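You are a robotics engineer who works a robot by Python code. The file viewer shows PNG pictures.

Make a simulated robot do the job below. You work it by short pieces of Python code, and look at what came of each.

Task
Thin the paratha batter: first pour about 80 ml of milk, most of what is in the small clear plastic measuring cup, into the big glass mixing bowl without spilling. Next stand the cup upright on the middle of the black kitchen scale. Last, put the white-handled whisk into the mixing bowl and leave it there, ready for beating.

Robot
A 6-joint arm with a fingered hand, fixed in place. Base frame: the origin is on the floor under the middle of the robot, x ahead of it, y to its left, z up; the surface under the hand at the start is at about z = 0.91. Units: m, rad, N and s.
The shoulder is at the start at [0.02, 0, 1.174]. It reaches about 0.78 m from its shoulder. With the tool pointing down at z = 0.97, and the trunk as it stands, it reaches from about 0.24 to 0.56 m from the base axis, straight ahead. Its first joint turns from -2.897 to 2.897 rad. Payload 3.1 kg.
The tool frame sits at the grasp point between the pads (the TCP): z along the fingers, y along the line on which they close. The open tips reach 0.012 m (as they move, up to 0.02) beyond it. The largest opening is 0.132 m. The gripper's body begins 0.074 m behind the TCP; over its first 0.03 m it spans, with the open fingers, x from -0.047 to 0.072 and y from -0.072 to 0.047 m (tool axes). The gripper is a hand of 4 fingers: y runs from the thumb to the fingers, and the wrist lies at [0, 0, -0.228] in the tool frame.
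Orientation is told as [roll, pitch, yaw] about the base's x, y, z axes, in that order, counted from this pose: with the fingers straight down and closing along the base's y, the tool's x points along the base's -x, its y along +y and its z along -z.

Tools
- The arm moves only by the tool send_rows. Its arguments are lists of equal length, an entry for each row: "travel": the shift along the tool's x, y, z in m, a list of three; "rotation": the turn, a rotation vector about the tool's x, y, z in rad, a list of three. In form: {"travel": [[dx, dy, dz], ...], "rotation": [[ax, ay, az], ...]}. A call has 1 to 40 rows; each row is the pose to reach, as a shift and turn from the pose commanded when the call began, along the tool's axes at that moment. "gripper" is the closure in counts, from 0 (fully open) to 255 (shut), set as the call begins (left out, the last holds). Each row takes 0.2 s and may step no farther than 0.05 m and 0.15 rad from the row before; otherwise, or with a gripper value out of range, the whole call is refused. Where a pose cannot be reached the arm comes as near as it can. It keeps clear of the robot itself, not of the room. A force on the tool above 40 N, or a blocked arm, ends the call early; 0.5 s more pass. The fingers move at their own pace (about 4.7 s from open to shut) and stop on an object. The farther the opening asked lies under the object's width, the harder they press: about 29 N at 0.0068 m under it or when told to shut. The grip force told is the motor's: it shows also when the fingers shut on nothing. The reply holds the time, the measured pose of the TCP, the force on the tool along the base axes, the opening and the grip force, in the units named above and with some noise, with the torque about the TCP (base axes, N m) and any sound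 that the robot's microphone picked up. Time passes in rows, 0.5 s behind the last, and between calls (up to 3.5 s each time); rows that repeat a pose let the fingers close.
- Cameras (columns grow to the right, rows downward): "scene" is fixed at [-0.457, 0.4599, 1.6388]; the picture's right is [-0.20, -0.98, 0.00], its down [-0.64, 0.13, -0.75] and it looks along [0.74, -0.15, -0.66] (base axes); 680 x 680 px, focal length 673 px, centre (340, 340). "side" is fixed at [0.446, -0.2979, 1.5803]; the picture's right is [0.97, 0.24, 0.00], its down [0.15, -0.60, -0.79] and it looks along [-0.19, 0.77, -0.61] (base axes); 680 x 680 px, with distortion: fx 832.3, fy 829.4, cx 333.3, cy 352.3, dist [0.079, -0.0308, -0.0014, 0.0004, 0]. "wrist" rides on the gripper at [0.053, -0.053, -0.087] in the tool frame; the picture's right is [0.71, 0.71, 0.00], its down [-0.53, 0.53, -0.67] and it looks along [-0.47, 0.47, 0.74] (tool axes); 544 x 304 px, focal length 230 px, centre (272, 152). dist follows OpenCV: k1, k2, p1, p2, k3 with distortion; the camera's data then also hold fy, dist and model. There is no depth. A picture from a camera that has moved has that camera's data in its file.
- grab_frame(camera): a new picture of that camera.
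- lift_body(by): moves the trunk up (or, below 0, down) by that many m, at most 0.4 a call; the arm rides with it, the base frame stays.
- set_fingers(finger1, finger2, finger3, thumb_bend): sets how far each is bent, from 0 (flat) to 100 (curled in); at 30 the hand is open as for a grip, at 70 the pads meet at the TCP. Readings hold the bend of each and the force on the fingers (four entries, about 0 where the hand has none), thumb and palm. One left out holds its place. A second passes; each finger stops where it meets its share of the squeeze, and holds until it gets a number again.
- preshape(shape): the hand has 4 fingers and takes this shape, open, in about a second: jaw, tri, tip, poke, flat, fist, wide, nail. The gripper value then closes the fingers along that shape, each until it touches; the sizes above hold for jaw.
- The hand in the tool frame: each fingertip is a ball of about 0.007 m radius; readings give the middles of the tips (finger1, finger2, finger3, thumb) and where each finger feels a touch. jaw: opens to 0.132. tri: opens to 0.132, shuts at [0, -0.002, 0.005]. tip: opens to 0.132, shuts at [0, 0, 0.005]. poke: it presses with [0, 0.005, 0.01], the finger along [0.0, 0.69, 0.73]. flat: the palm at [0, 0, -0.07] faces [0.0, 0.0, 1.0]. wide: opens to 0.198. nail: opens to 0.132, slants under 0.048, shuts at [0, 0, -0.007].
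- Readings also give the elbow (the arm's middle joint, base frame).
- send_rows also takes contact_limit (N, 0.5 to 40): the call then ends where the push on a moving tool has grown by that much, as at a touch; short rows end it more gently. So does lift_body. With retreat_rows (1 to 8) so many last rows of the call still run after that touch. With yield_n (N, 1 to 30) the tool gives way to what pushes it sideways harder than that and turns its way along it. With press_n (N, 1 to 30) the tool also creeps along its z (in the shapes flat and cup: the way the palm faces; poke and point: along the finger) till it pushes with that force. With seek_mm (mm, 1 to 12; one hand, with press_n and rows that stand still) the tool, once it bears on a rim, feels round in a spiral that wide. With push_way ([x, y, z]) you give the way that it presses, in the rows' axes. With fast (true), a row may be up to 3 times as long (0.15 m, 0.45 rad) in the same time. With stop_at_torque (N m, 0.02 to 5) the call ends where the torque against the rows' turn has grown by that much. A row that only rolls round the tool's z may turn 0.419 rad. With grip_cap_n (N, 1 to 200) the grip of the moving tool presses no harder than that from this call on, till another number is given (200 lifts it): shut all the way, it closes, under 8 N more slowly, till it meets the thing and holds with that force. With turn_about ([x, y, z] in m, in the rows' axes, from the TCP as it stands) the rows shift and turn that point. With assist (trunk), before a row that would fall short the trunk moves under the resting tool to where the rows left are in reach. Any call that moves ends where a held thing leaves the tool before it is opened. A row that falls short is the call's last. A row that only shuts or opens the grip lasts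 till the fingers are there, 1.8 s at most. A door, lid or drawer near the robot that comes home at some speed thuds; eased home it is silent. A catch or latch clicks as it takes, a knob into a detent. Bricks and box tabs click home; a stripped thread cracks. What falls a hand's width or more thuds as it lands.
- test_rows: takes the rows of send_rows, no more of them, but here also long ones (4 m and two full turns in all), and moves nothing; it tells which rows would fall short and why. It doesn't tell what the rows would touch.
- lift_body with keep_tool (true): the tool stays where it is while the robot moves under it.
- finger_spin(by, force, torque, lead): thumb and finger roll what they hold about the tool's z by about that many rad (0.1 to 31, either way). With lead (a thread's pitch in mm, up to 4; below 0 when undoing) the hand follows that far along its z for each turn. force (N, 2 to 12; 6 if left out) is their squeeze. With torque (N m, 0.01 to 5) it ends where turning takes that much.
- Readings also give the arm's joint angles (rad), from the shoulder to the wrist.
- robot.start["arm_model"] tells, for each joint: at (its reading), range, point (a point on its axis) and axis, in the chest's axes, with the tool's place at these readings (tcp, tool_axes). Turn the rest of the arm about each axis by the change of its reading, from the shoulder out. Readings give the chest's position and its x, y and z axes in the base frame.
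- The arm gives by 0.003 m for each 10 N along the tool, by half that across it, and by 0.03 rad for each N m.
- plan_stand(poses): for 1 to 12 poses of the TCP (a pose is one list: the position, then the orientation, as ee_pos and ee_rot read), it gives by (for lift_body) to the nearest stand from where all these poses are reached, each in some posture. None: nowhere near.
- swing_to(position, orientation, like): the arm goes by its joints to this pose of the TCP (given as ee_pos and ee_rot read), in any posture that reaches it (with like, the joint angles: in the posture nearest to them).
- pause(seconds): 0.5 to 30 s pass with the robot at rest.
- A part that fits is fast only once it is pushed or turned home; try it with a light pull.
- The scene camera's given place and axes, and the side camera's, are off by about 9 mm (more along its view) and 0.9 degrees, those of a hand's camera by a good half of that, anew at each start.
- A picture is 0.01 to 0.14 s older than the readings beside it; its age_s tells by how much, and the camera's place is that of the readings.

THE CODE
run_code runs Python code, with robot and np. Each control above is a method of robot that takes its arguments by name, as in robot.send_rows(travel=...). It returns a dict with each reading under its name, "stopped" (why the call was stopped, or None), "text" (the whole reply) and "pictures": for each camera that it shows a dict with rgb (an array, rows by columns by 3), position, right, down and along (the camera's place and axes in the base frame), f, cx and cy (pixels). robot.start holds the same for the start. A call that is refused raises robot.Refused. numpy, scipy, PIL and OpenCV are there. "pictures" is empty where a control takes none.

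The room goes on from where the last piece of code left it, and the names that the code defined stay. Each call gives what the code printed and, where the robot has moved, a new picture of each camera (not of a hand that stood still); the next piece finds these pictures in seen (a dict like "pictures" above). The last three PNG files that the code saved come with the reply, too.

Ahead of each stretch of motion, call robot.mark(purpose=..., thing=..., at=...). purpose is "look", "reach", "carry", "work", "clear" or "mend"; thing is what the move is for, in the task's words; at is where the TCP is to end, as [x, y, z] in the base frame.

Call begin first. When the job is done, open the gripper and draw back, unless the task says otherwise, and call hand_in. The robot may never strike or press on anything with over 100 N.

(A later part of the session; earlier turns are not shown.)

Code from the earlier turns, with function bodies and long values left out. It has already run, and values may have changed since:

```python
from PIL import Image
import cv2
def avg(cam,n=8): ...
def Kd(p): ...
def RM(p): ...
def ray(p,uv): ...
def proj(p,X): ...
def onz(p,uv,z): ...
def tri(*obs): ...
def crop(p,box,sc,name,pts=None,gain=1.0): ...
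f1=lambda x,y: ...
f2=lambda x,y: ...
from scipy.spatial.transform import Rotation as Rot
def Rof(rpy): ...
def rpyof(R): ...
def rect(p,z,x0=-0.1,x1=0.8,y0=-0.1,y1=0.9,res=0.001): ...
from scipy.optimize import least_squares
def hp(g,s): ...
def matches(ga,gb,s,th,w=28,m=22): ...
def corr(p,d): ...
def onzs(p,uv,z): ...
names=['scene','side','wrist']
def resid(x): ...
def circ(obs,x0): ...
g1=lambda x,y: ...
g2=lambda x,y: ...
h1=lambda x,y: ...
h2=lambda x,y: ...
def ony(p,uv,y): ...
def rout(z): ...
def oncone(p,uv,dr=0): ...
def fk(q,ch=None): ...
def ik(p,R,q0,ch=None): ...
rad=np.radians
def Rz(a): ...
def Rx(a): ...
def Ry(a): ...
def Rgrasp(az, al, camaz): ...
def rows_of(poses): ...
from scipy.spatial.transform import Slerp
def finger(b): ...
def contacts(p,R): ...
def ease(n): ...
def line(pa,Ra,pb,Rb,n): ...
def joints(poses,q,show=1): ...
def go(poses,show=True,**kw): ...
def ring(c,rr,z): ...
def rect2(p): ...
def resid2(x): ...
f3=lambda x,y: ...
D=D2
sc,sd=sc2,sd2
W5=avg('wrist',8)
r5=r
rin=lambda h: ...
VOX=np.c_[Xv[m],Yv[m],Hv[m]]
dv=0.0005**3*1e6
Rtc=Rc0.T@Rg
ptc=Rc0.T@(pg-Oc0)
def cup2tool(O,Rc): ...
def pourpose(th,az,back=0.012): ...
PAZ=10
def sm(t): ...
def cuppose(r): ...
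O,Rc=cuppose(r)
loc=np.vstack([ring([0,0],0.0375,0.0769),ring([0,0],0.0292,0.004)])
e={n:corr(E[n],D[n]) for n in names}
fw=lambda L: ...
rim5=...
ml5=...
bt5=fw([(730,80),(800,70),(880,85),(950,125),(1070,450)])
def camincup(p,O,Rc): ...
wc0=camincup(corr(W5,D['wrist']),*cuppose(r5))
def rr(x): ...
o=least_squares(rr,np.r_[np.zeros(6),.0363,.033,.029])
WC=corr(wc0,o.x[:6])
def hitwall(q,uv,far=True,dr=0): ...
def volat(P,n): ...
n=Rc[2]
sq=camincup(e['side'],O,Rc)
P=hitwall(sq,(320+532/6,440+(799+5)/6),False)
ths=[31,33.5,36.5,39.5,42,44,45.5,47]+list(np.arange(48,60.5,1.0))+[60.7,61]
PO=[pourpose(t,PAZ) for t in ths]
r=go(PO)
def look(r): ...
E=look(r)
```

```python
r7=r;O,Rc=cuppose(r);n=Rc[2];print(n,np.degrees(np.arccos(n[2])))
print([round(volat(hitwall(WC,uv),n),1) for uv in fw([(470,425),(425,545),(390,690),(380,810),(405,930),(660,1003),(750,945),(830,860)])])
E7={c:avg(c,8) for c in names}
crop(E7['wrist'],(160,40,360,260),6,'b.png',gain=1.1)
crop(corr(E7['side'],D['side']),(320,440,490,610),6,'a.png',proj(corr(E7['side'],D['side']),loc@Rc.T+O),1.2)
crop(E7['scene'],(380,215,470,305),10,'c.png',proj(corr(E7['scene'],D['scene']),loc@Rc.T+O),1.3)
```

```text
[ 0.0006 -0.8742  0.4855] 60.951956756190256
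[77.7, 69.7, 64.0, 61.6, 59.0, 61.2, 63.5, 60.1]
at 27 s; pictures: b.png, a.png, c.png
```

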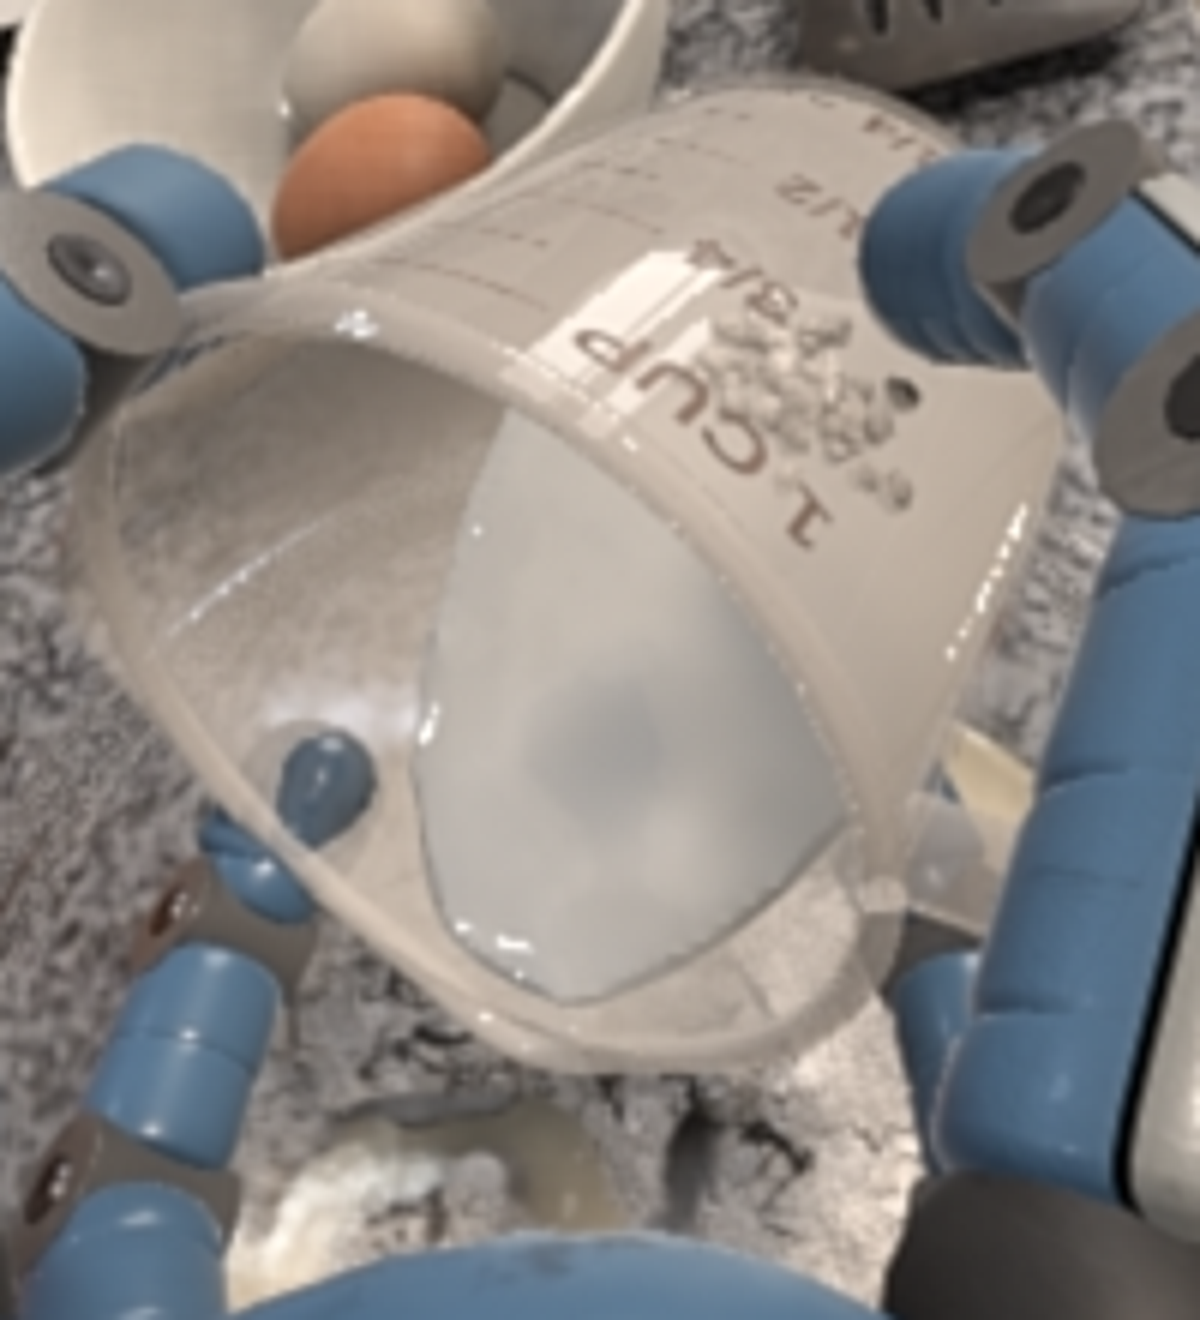

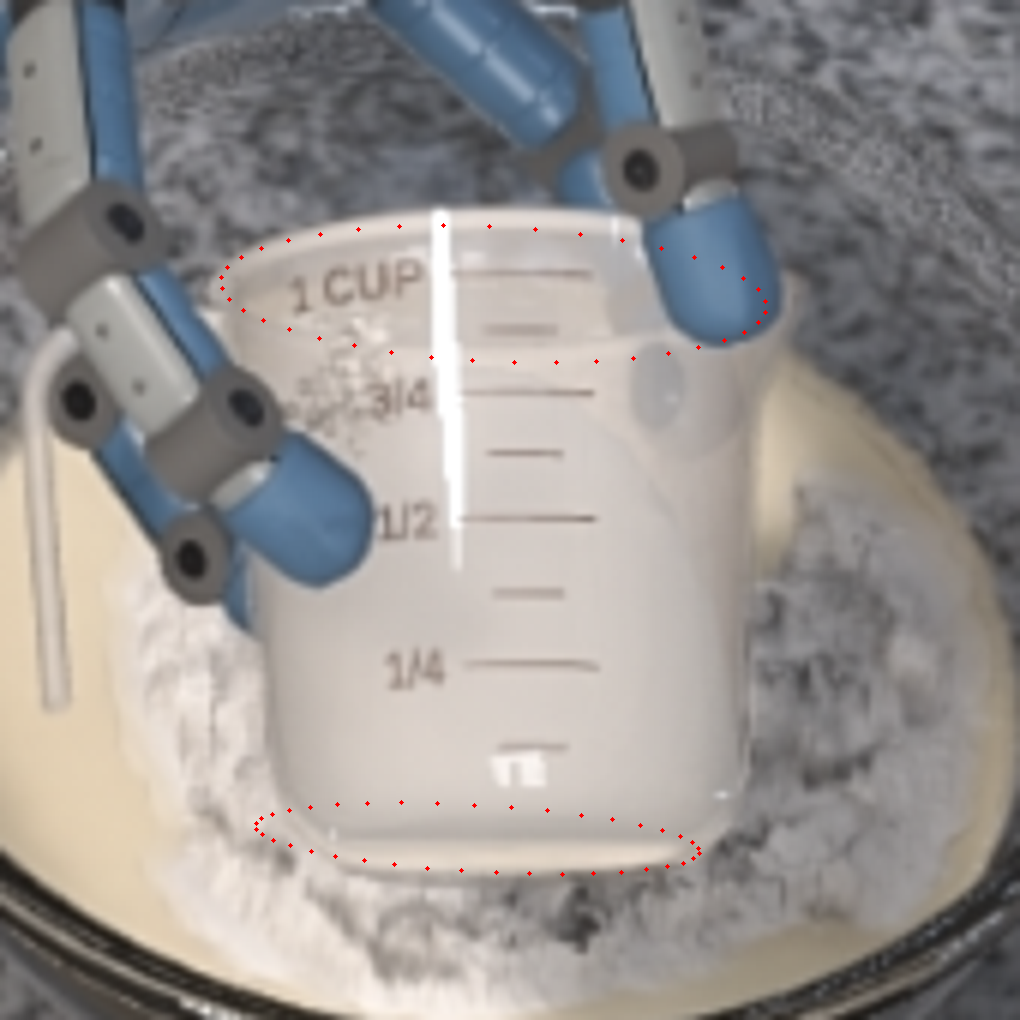

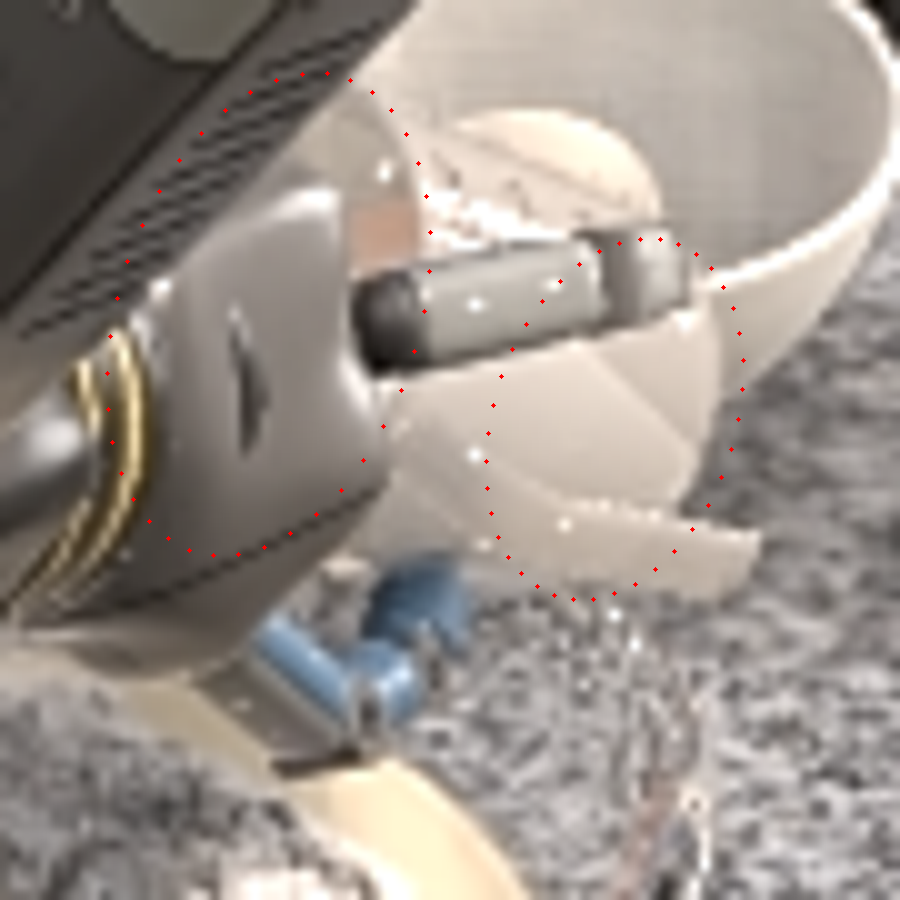

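```python
def gray(p): return cv2.cvtColor(np.asarray(p['rgb'],np.float32),cv2.COLOR_RGB2GRAY)
feat=fw([(610,345),(665,390),(730,445),(800,512),(705,250),(800,187),(885,125)])
F3=np.array([hitwall(WC,uv,False,0.0012) for uv in feat])
def track(p):
    a=cv2.resize(gray(W5),None,fx=6,fy=6,interpolation=cv2.INTER_CUBIC);b=cv2.resize(gray(p),None,fx=6,fy=6,interpolation=cv2.INTER_CUBIC)
    k=cv2.getStructuringElement(cv2.MORPH_ELLIPSE,(21,21));a=cv2.morphologyEx(a,cv2.MORPH_BLACKHAT,k);b=cv2.morphologyEx(b,cv2.MORPH_BLACKHAT,k);out=[]
    for u,v in (feat*6).round().astype(int):
        w=36;m=30;rs=cv2.matchTemplate(b[v-w-m:v+w+m,u-w-m:u+w+m],a[v-w:v+w,u-w:u+w],cv2.TM_CCOEFF_NORMED);_,mx,_,(x,y)=cv2.minMaxLoc(rs);out.append((x-m,y-m,mx))
    return np.array(out)
def refit(p,rimpts):
    t=track(p);print(t.round(2).tolist());k=(t[:,2]>0.6)&np.isfinite(F3[:,0])
    def rr(x):
        q=corr(WC,x);return np.r_[((proj(q,F3[k])-feat[k]-t[k,:2]/6)/0.25).ravel(),(np.linalg.norm(onzs(q,rimpts,0.0765)[:,:2],axis=1)-0.0375)/.0005,x/np.r_[[.01]*3,[.1]*3]]
    o=least_squares(rr,np.zeros(6));q=corr(WC,o.x);dR=RM(WC).T@RM(q);print(o.fun.round(1),'rot deg',np.degrees(Rot.from_matrix(dR).as_rotvec()));return q,dR
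q7,dR7=refit(E7['wrist'],fw([(100,520),(150,660),(225,785),(878,930),(835,1015),(750,1058),(870,800),(400,335),(290,308)]))
n7=(Rc@dR7)[2];print(n7,np.degrees(np.arccos(n7[2])))
ed=fw([(497,420),(458,540),(430,650),(416,770),(432,900),(470,960),(640,985),(720,945),(790,888),(835,838)])
print([round(volat(hitwall(q7,uv),n7),1) for uv in ed])
print('lip model',volat(np.array([0,0.0368,0.077]),n7))
```

```text
[[4.0, 9.0, 0.92], [3.0, 9.0, 0.96], [5.0, 6.0, 0.97], [5.0, 5.0, 0.97], [-1.0, 5.0, 0.83], [-4.0, 3.0, 0.88], [-9.0, 1.0, 0.92]]
[-0.4  0.4  0.7 -0.5 -0.3  0.2  0.1 -0.6 -0.2  1.  -0.5  0.3  0.8 -0.2
 -0.9 -1.6  1.4 -0.5 -0.3  0.3 -0.1 -0.9 -0.3 -0.1 -0.1 -0.1  0.  -0.
 -0.2] rot deg [-0.5894 -1.0439  0.5408]
[ 0.0011 -0.8792  0.4767] 61.53143931260011
[63.6, 55.7, 53.2, 51.9, 51.2, 50.3, 49.8, 50.6, 50.3, 48.1]
lip model 53.301625
at 27 s; pictures: none, as the robot has not moved
```

```python
ths=[61.5]+list(np.arange(62.4,70.5,1.0))+[71]
PO=[pourpose(t,PAZ) for t in ths]
robot.mark(purpose='work',thing='pour milk from the measuring cup into the mixing bowl',at=[float(x) for x in PO[-1][0]])
r=go(PO);r8=r
```

```text
time: 30.0
ee_pos: [0.3838, 0.173, 1.0524]
ee_rot: [-1.232, 0.577, 0.946]
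force: [-0.4, -0.1, -1.2]
ft_torque: [0.0, 0.01, 0.01]
opening: 0.0709
gripper_force: 11.8
shape: jaw
bend: [49.0, 49.0, 49.0, 48.0]
finger forces: [11.5, 11.9, 11.3, 0.0, 11.7, 0.1]
fingertips: [[0.0421, -0.0002, 0.0056], [0.0001, 0.0419, 0.0055], [-0.0419, 0.0001, 0.0042], [0.0007, -0.0425, 0.0049]]
touch: [[0.0383, -0.0007, 0.0058], [0.0012, 0.0384, 0.0055], [-0.0382, 0.0, 0.0028], [-0.0019, -0.0412, -0.0036]]
joint angles: [-0.997, 0.836, 0.0, 1.768, -1.223, 1.447, -1.127]
elbow: [0.1424, 0.1858, 1.3315]
joints allow a turn about the tool's z of: [4.014, -1.745]
trunk travel left (down, up): [-0.299, 0.087]
chest position: [0.0005, 0.0017, 1.1738]
chest axes: [[1.0, 0.0, -0.0009], [0.0, 1.0, -0.0017], [0.0009, 0.0017, 1.0]]
err [-0.0002  0.0002 -0.0007] [ 0.0024  0.0012 -0.0027]
at 30 s; pictures: scene, wrist, side
```

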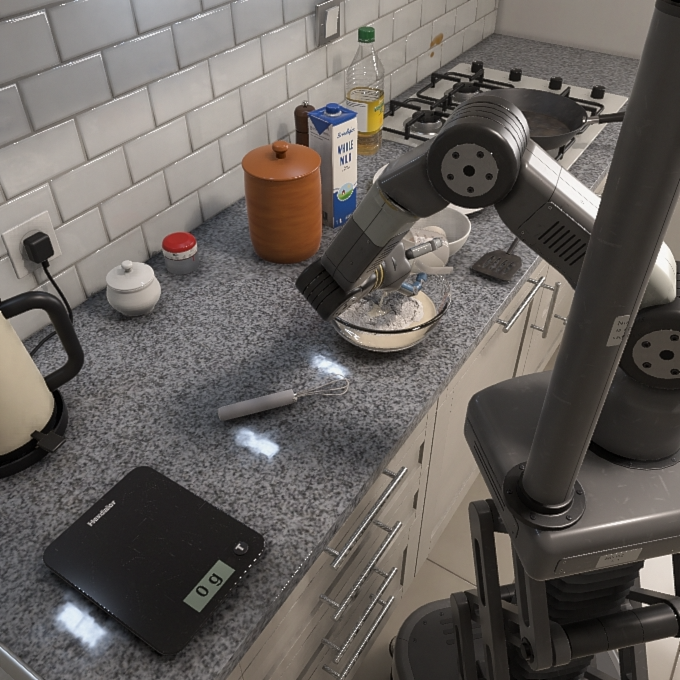

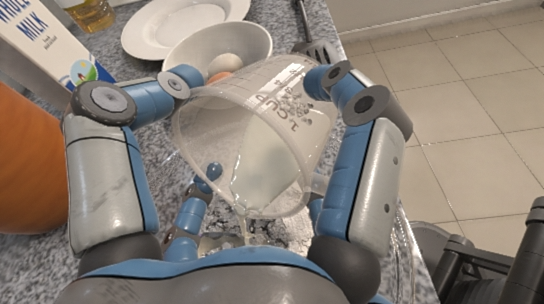

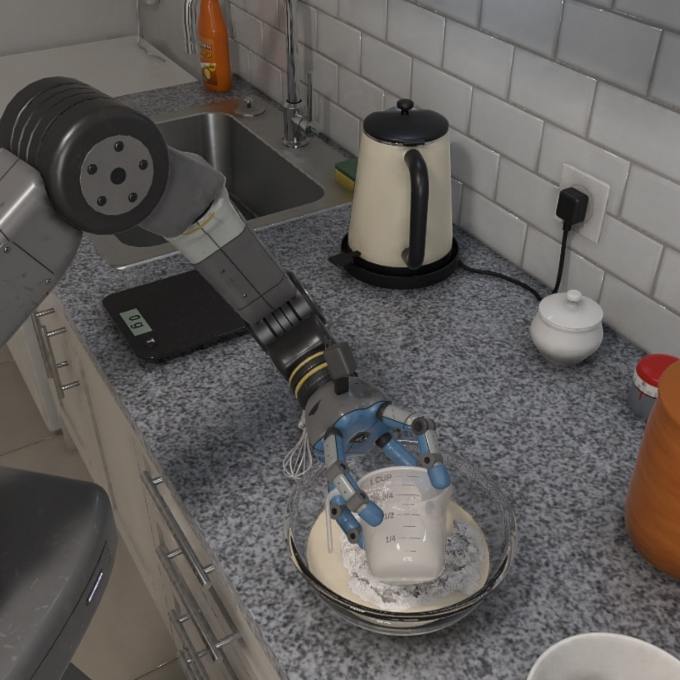

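```python
E8={c:avg(c,6) for c in names};O,Rc=cuppose(r8)
crop(E8['wrist'],(160,40,360,260),6,'b.png',gain=1.1)
crop(E8['side'],(270,420,530,650),4,'a.png',gain=1.15)
crop(E8['scene'],(310,210,470,370),6,'c.png',gain=1.2)
```

```text
at 35 s; pictures: b.png, a.png, c.png
```

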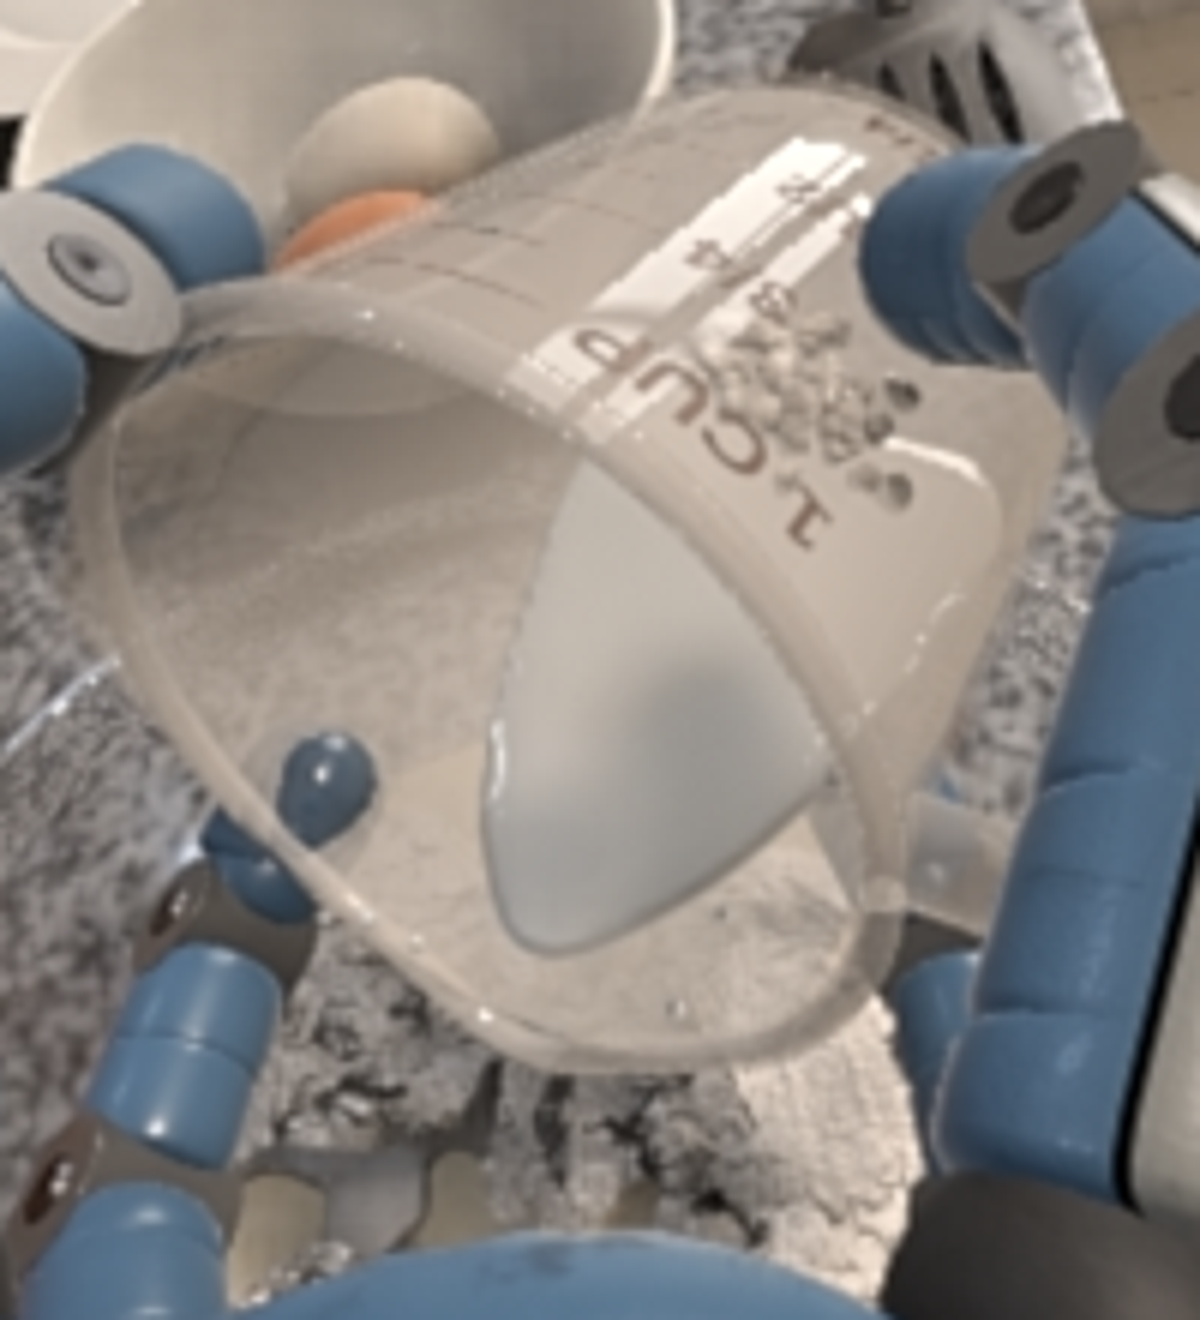

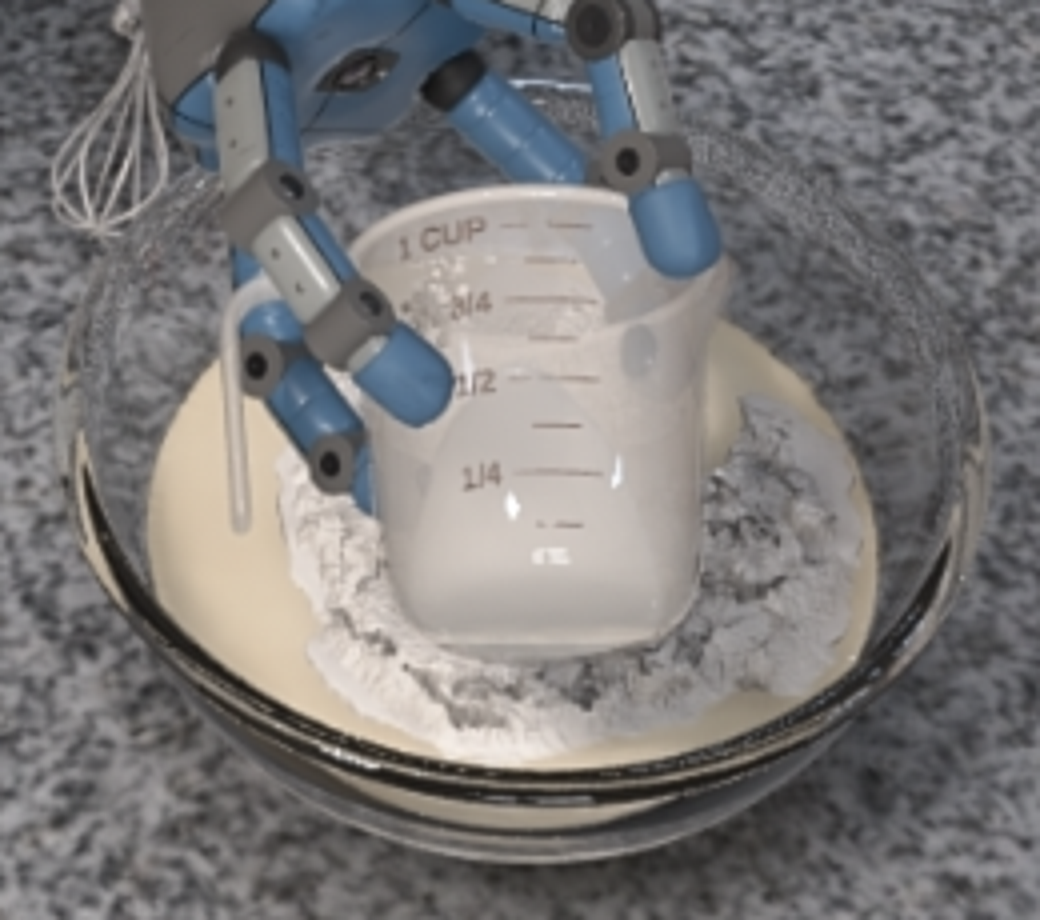

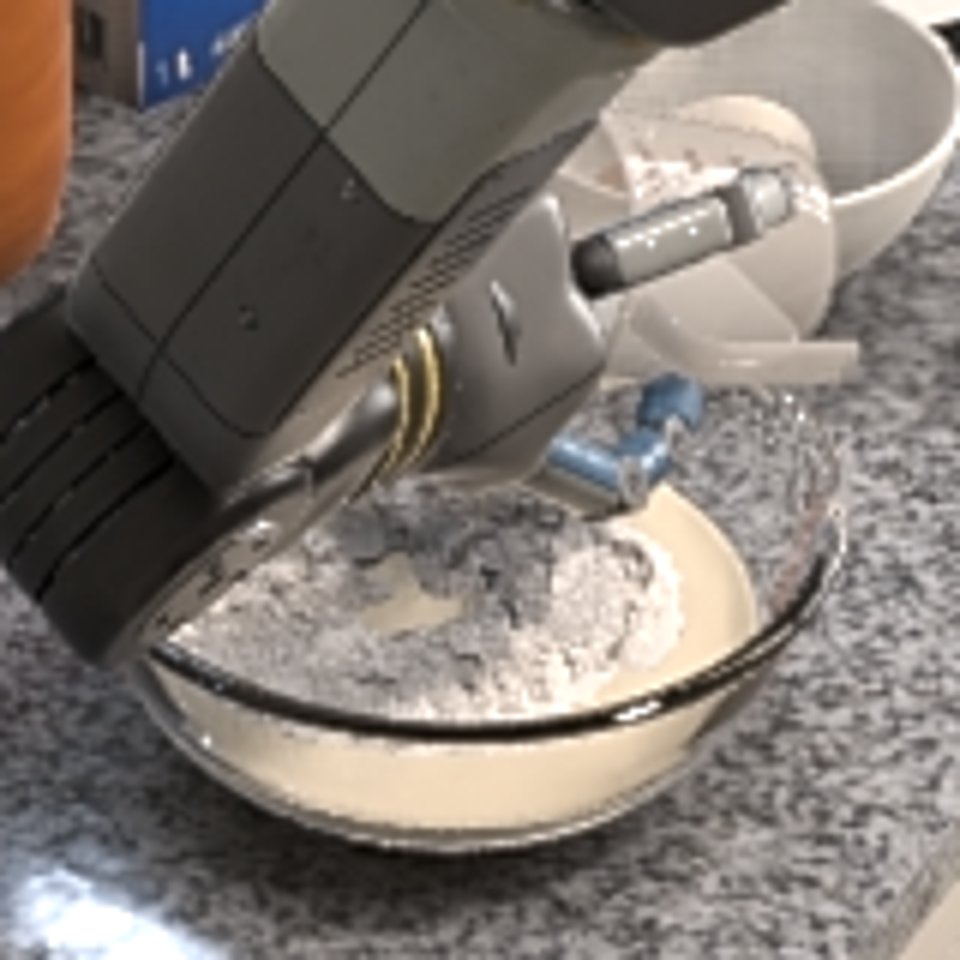

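```python
n8=(Rc@dR7)[2];print(np.degrees(np.arccos(n8[2])),track(E8['wrist']).round(2).tolist())
ed=fw([(572,475),(535,560),(505,660),(482,780),(490,890),(545,955),(640,925),(730,862),(810,800)])
print([round(volat(hitwall(q7,uv),n8),1) for uv in ed],'lip model',volat(np.array([0,0.0368,0.077]),n8))
dp=np.array([tri((sc,h1(*a)),(sd,h2(*b)))[0] for a,b in [((757,439),(313,453)),((821,481),(226,481)),((678,650),(146,367)),((613,603),(233,341))]]);ZS=dp[:,2].mean();print(dp)
g=cv2.GaussianBlur(cv2.cvtColor(rect(sc,ZS-0.0005,x0=-0.12,x1=0.2,y0=0.42,y1=0.74,res=0.0004),cv2.COLOR_RGB2GRAY),(0,0),1)
im=rect(sc,ZS-0.0005,x0=-0.12,x1=0.2,y0=0.42,y1=0.74,res=0.0004);im2=rect(sd,ZS-0.0005,x0=-0.12,x1=0.2,y0=0.42,y1=0.74,res=0.0004)
Image.fromarray(np.clip(np.hstack([im,im2])*1.8,0,255).astype(np.uint8)).save('a.png')
```

```text
71.43044516421776 [[4.0, 9.0, 0.83], [3.0, 9.0, 0.95], [4.0, 6.0, 0.97], [5.0, 5.0, 0.95], [-1.0, 5.0, 0.89], [-7.0, 2.0, 0.68], [-8.0, 1.0, 0.82]]
[23.3, 22.0, 19.7, 18.4, 17.7, 17.9, 16.3, 15.3, 17.0] lip model 22.313
[[-0.0082  0.5116  0.9285]
 [-0.0251  0.4946  0.9284]
 [-0.0681  0.5371  0.9289]
 [-0.0507  0.5542  0.9289]]
at 35 s; pictures: a.png
```

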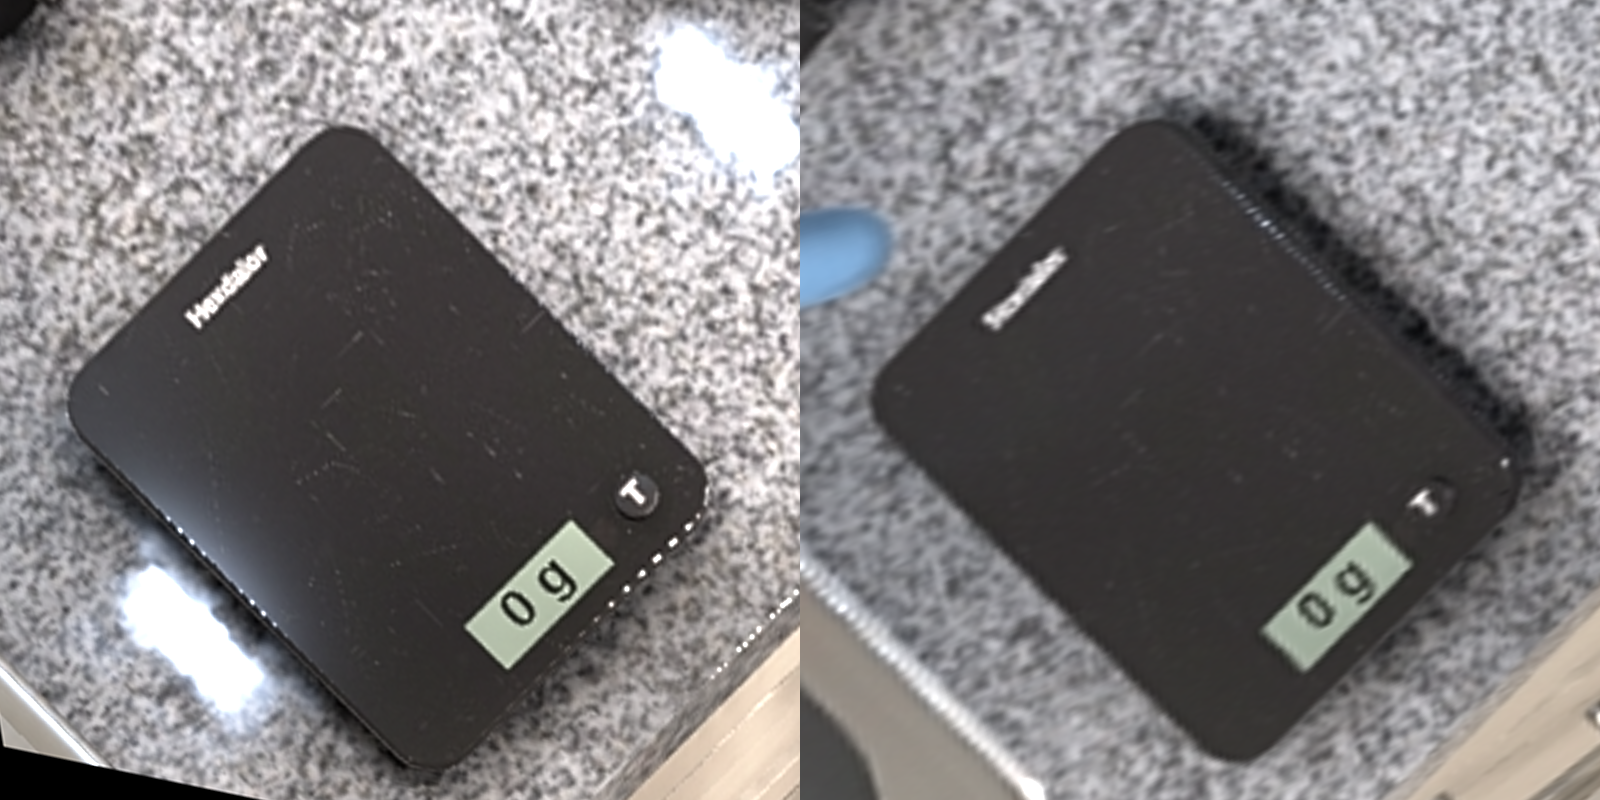

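```python
dO=WC['position']-dR7@q7['position'];print(dO)
Rtc2=dR7.T@Rtc;ptc2=dR7.T@(ptc-dO)
SCALE=np.array([0.023,0.586]);ZS=0.928;SAZ=65
Rp=Rz(rad(SAZ))@Rtc2;pp_=np.r_[SCALE,ZS]+Rz(rad(SAZ))@ptc2
BACK=[pourpose(t,PAZ) for t in [69,64.5,58.5,52,45.5,39]]
ps=BACK[-1][0];pe=pp_+[0,0,0.012];N=24;CAR=[]
for i in range(1,N+1):
    t=i/N;p=ps+(pe-ps)*sm(t/0.92);p[2]=ps[2]+(1.085-ps[2])*np.sin(np.pi/2*min(1,t/0.25))+(pe[2]-1.085)*sm((t-0.48)/0.52)
    Rc=Rz(rad(PAZ+(SAZ-PAZ)*sm((t-0.1)/0.85)))@Rx(-rad(39*max(0,1-t/0.5)**2))
    CAR.append((p,Rc@Slerp([0,1],Rot.from_matrix([Rtc,Rtc2]))(sm(t)).as_matrix()))
joints(BACK+CAR,np.array(r['joint angles']),2)
tr=robot.test_rows(**rows_of(BACK+CAR+[(pp_-[0,0,0.005],Rp)]))['text'];print(tr)
if tr.startswith('every'):
    robot.mark(purpose='carry',thing='measuring cup onto the kitchen scale',at=[float(x) for x in pp_])
    r=go(BACK+CAR)
```

```text
[ 0.0009  0.0002 -0.0004]
0 [0.3842 0.1716 1.0533] [-0.995   0.8186  0.      1.7842 -1.2168  1.4211 -1.1142] 0.0000 dq 0.03
2 [0.3852 0.1659 1.0575] [-0.9562  0.6831  0.      1.8782 -1.1905  1.2688 -1.0753] 0.0000 dq 0.09
4 [0.3861 0.1608 1.0645] [-0.8917  0.5175  0.      1.9822 -1.1557  1.0734 -1.0547] 0.0000 dq 0.10
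6 [0.3843 0.1616 1.0726] [-0.8221  0.3698  0.      2.0618 -1.0939  0.8818 -1.0685] 0.0000 dq 0.09
8 [0.3682 0.1805 1.0801] [-0.8178  0.2624  0.      2.1124 -0.9868  0.7529 -1.0822] 0.0000 dq 0.06
10 [0.339  0.2148 1.0844] [-0.8819  0.1859  0.      2.1601 -0.8958  0.6604 -1.0664] 0.0000 dq 0.04
12 [0.3002 0.2605 1.085 ] [-1.0016  0.1516  0.      2.1858 -0.8392  0.5938 -1.0231] 0.0000 dq 0.07
14 [0.2547 0.3139 1.085 ] [-1.1543  0.1669  0.      2.1587 -0.7991  0.5607 -0.9856] 0.0000 dq 0.08
16 [0.206  0.3711 1.085 ] [-1.3103  0.2335  0.      2.0638 -0.7549  0.5619 -0.9913] 0.0000 dq 0.08
18 [0.1572 0.4285 1.0816] [-1.4458  0.3471  0.      1.9084 -0.7048  0.5869 -1.0484] 0.0000 dq 0.08
20 [0.1116 0.4821 1.0686] [-1.5447  0.4926  0.      1.7288 -0.6572  0.5942 -1.1317] 0.0000 dq 0.09
22 [0.0724 0.5282 1.0496] [-1.6104  0.6456  0.      1.5411 -0.6013  0.5946 -1.2387] 0.0000 dq 0.09
24 [0.0429 0.5629 1.0291] [-1.6496  0.7836  0.      1.3703 -0.5434  0.595  -1.3484] 0.0000 dq 0.08
26 [0.0262 0.5826 1.0111] [-1.667   0.8784  0.      1.2607 -0.5039  0.5877 -1.4264] 0.0000 dq 0.04
28 [0.0237 0.5855 1.0001] [-1.667   0.9066  0.      1.2501 -0.5035  0.5641 -1.4397] 0.0000 dq 0.01
29 [0.0237 0.5855 0.9986] [-1.6669  0.9096  0.      1.2505 -0.5059  0.5611 -1.4367] 0.0000 dq 0.00
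would fall short: row 24, 25, 26, 27, 28, 29, 30 (row 24: the arm would meet the robot's body; short by 0.011 m and 0.017 rad; another posture of the arm reaches the last pose; with assist the robot looks for a place from which the rows are in reach)
fingertips at the last pose, as now bent (base frame): [[0.04, 0.552, 0.962], [-0.013, 0.577, 0.962], [0.009, 0.623, 0.993], [0.063, 0.598, 0.993]]
at 38 s; pictures: scene, wrist, side
```

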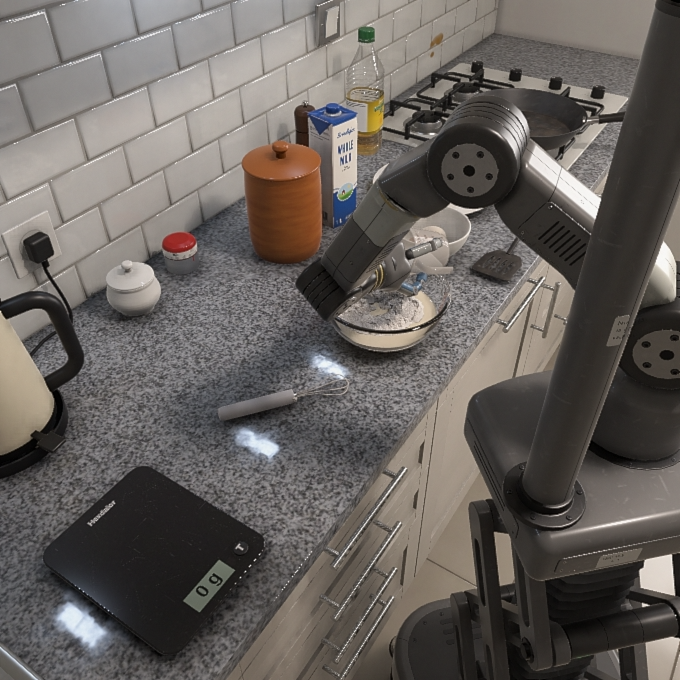

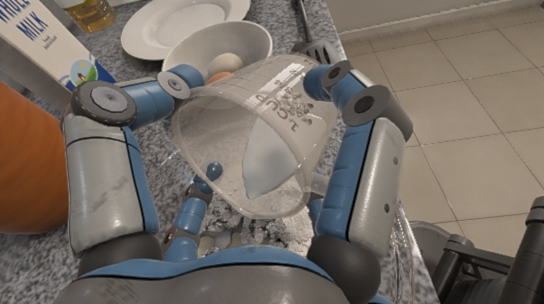

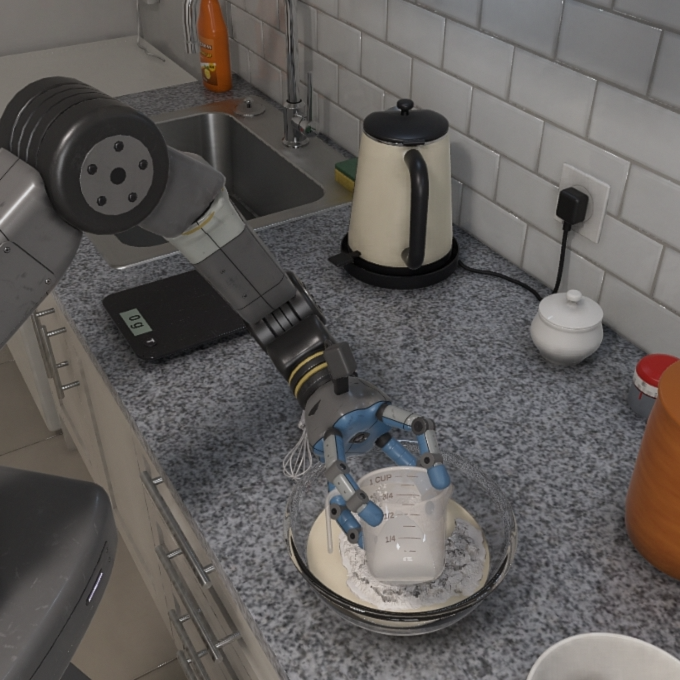

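```python
def plan_scale(SAZ):
    Rp=Rz(rad(SAZ))@Rtc2;pp_=np.r_[SCALE,ZS]+Rz(rad(SAZ))@ptc2
    ps=BACK[-1][0];pe=pp_+[0,0,0.012];N=24;CAR=[]
    for i in range(1,N+1):
        t=i/N;p=ps+(pe-ps)*sm(t/0.92);p[2]=ps[2]+(1.085-ps[2])*np.sin(np.pi/2*min(1,t/0.25))+(pe[2]-1.085)*sm((t-0.48)/0.52)
        Rc=Rz(rad(PAZ+(SAZ-PAZ)*sm((t-0.05)/0.9)))@Rx(-rad(39*max(0,1-t/0.5)**2))
        CAR.append((p,Rc@Slerp([0,1],Rot.from_matrix([Rtc,Rtc2]))(sm(t)).as_matrix()))
    return CAR,pp_,Rp
SAZ=97;CAR,pp_,Rp=plan_scale(SAZ)
joints(BACK+CAR,np.array(r['joint angles']),3)
tr=robot.test_rows(**rows_of(BACK+CAR+[(pp_-[0,0,0.005],Rp),(pp_-0.08*Rp[:,2],Rp)]))['text'];print(tr)
if tr.startswith('every'):
    robot.mark(purpose='carry',thing='measuring cup onto the kitchen scale',at=[float(x) for x in pp_])
    r=go(BACK+CAR)
```

```text
0 [0.3842 0.1716 1.0533] [-0.995   0.8186  0.      1.7842 -1.2168  1.4211 -1.1142] 0.0000 dq 0.03
3 [0.3857 0.1631 1.0607] [-0.9264  0.5997  0.      1.9323 -1.1744  1.172  -1.0606] 0.0000 dq 0.10
6 [0.3843 0.1616 1.0726] [-0.8221  0.3698  0.      2.0618 -1.0939  0.8818 -1.0685] 0.0000 dq 0.09
9 [0.355  0.196  1.0828] [-0.8307  0.2014  0.      2.1635 -0.9582  0.6621 -1.11  ] 0.0000 dq 0.07
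12 [0.3002 0.2606 1.085 ] [-0.9583  0.1124  0.      2.2374 -0.8353  0.485  -1.1809] 0.0000 dq 0.05
15 [0.2307 0.3424 1.085 ] [-1.1524  0.1409  0.      2.1922 -0.6707  0.38   -1.355 ] 0.0000 dq 0.07
18 [0.1573 0.4287 1.0816] [-1.3402  0.2831  0.      2.0052 -0.451   0.358  -1.6636] 0.0000 dq 0.11
21 [0.0912 0.5067 1.0596] [-1.4605  0.5054  0.      1.745  -0.1783  0.3544 -2.0724] 0.0000 dq 0.15
24 [0.043  0.5633 1.0291] [-1.5202  0.7287  0.      1.4733  0.0728  0.3988 -2.4527] 0.0000 dq 0.11
27 [0.0238 0.5859 1.0045] [-1.5339  0.8565  0.      1.3303  0.1993  0.4273 -2.6562] 0.0000 dq 0.05
29 [0.0238 0.5859 0.9986] [-1.5324  0.8688  0.      1.3308  0.2141  0.4164 -2.677 ] 0.0000 dq 0.00
every row is in reach
fingertips at the last pose, as now bent (base frame): [[0.061, 0.525, 1.035], [0.002, 0.518, 1.036], [-0.004, 0.569, 1.066], [0.056, 0.577, 1.066]]
time: 45.1
ee_pos: [0.0237, 0.5858, 0.9992]
ee_rot: [-0.396, -0.378, 2.546]
force: [-0.2, 0.4, -0.4]
ft_torque: [-0.01, 0.01, 0.01]
opening: 0.0709
gripper_force: 11.5
shape: jaw
bend: [49.0, 49.0, 49.0, 48.0]
finger forces: [11.6, 11.7, 12.3, 0.1, 11.4, 0.0]
fingertips: [[0.0421, -0.0002, 0.0056], [0.0001, 0.0419, 0.0055], [-0.0414, 0.0004, 0.0045], [0.0007, -0.0425, 0.0049]]
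touch: [[0.0374, -0.0003, 0.006], [0.0013, 0.0384, 0.0058], [-0.0379, -0.0003, 0.0033], [-0.0013, -0.0406, -0.0037]]
joint angles: [-1.532, 0.857, 0.0, 1.349, 0.216, 0.408, -2.683]
elbow: [0.0302, 0.2297, 1.3272]
joints allow a turn about the tool's z of: [5.585, -0.349]
trunk travel left (down, up): [-0.299, 0.087]
chest position: [0.0003, 0.0033, 1.1738]
chest axes: [[1.0, 0.0, -0.0002], [0.0, 1.0, -0.0022], [0.0002, 0.0022, 1.0]]
err [-0.0001 -0.0001  0.0006] [ 0.0005 -0.0027  0.0025]
at 45 s; pictures: scene, wrist, side
```

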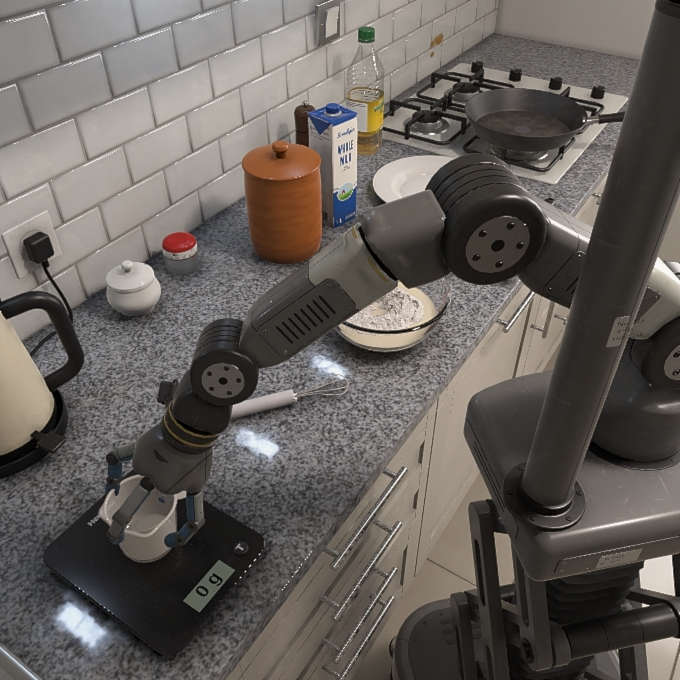

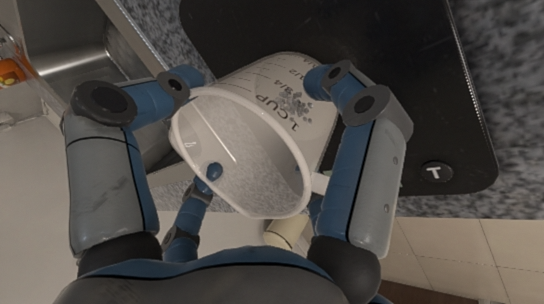

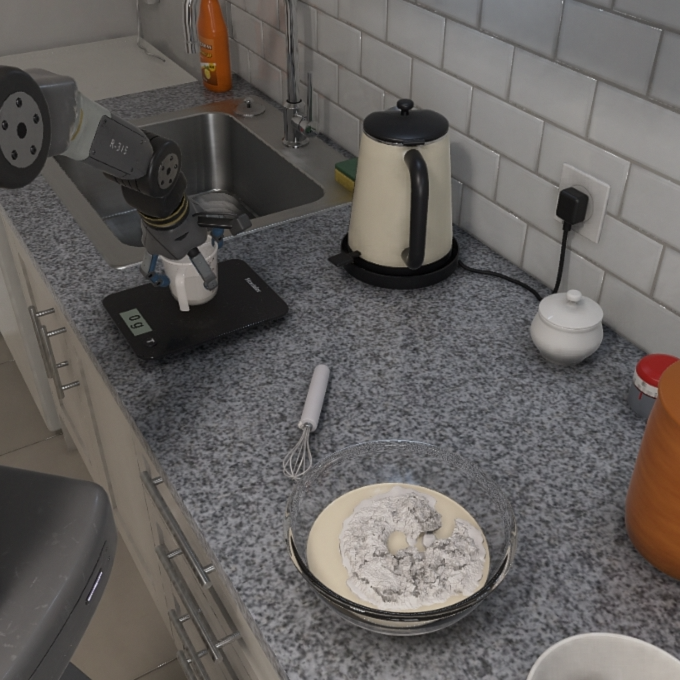

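```python
r9=r;E9={c:avg(c,8) for c in names};e9={n:corr(E9[n],D[n]) for n in names}
R=Rof(r['ee_rot']);Rc=R@Rtc2.T;O=np.array(r['ee_pos'])-Rc@ptc2;print(O,track(E9['wrist']).round(2).tolist())
loc2=np.vstack([ring([0,0],0.0375,0.0769),ring([0,0],0.030,0.0098)])
crop(e9['scene'],(90,465,210,575),9,'a.png',proj(e9['scene'],loc2@Rc.T+O),1.4)
crop(e9['side'],(140,225,240,320),10,'b.png',proj(e9['side'],loc2@Rc.T+O),1.4)
crop(e9['side'],(260,350,540,650),4,'c.png',gain=1.2)
```

```text
[0.023  0.5859 0.9406] [[4.0, 8.0, 0.98], [5.0, 7.0, 0.98], [6.0, 6.0, 0.93], [7.0, 4.0, 0.98], [-1.0, 4.0, 0.97], [-6.0, 1.0, 0.94], [-13.0, 0.0, 0.86]]
at 45 s; pictures: a.png, b.png, c.png
```

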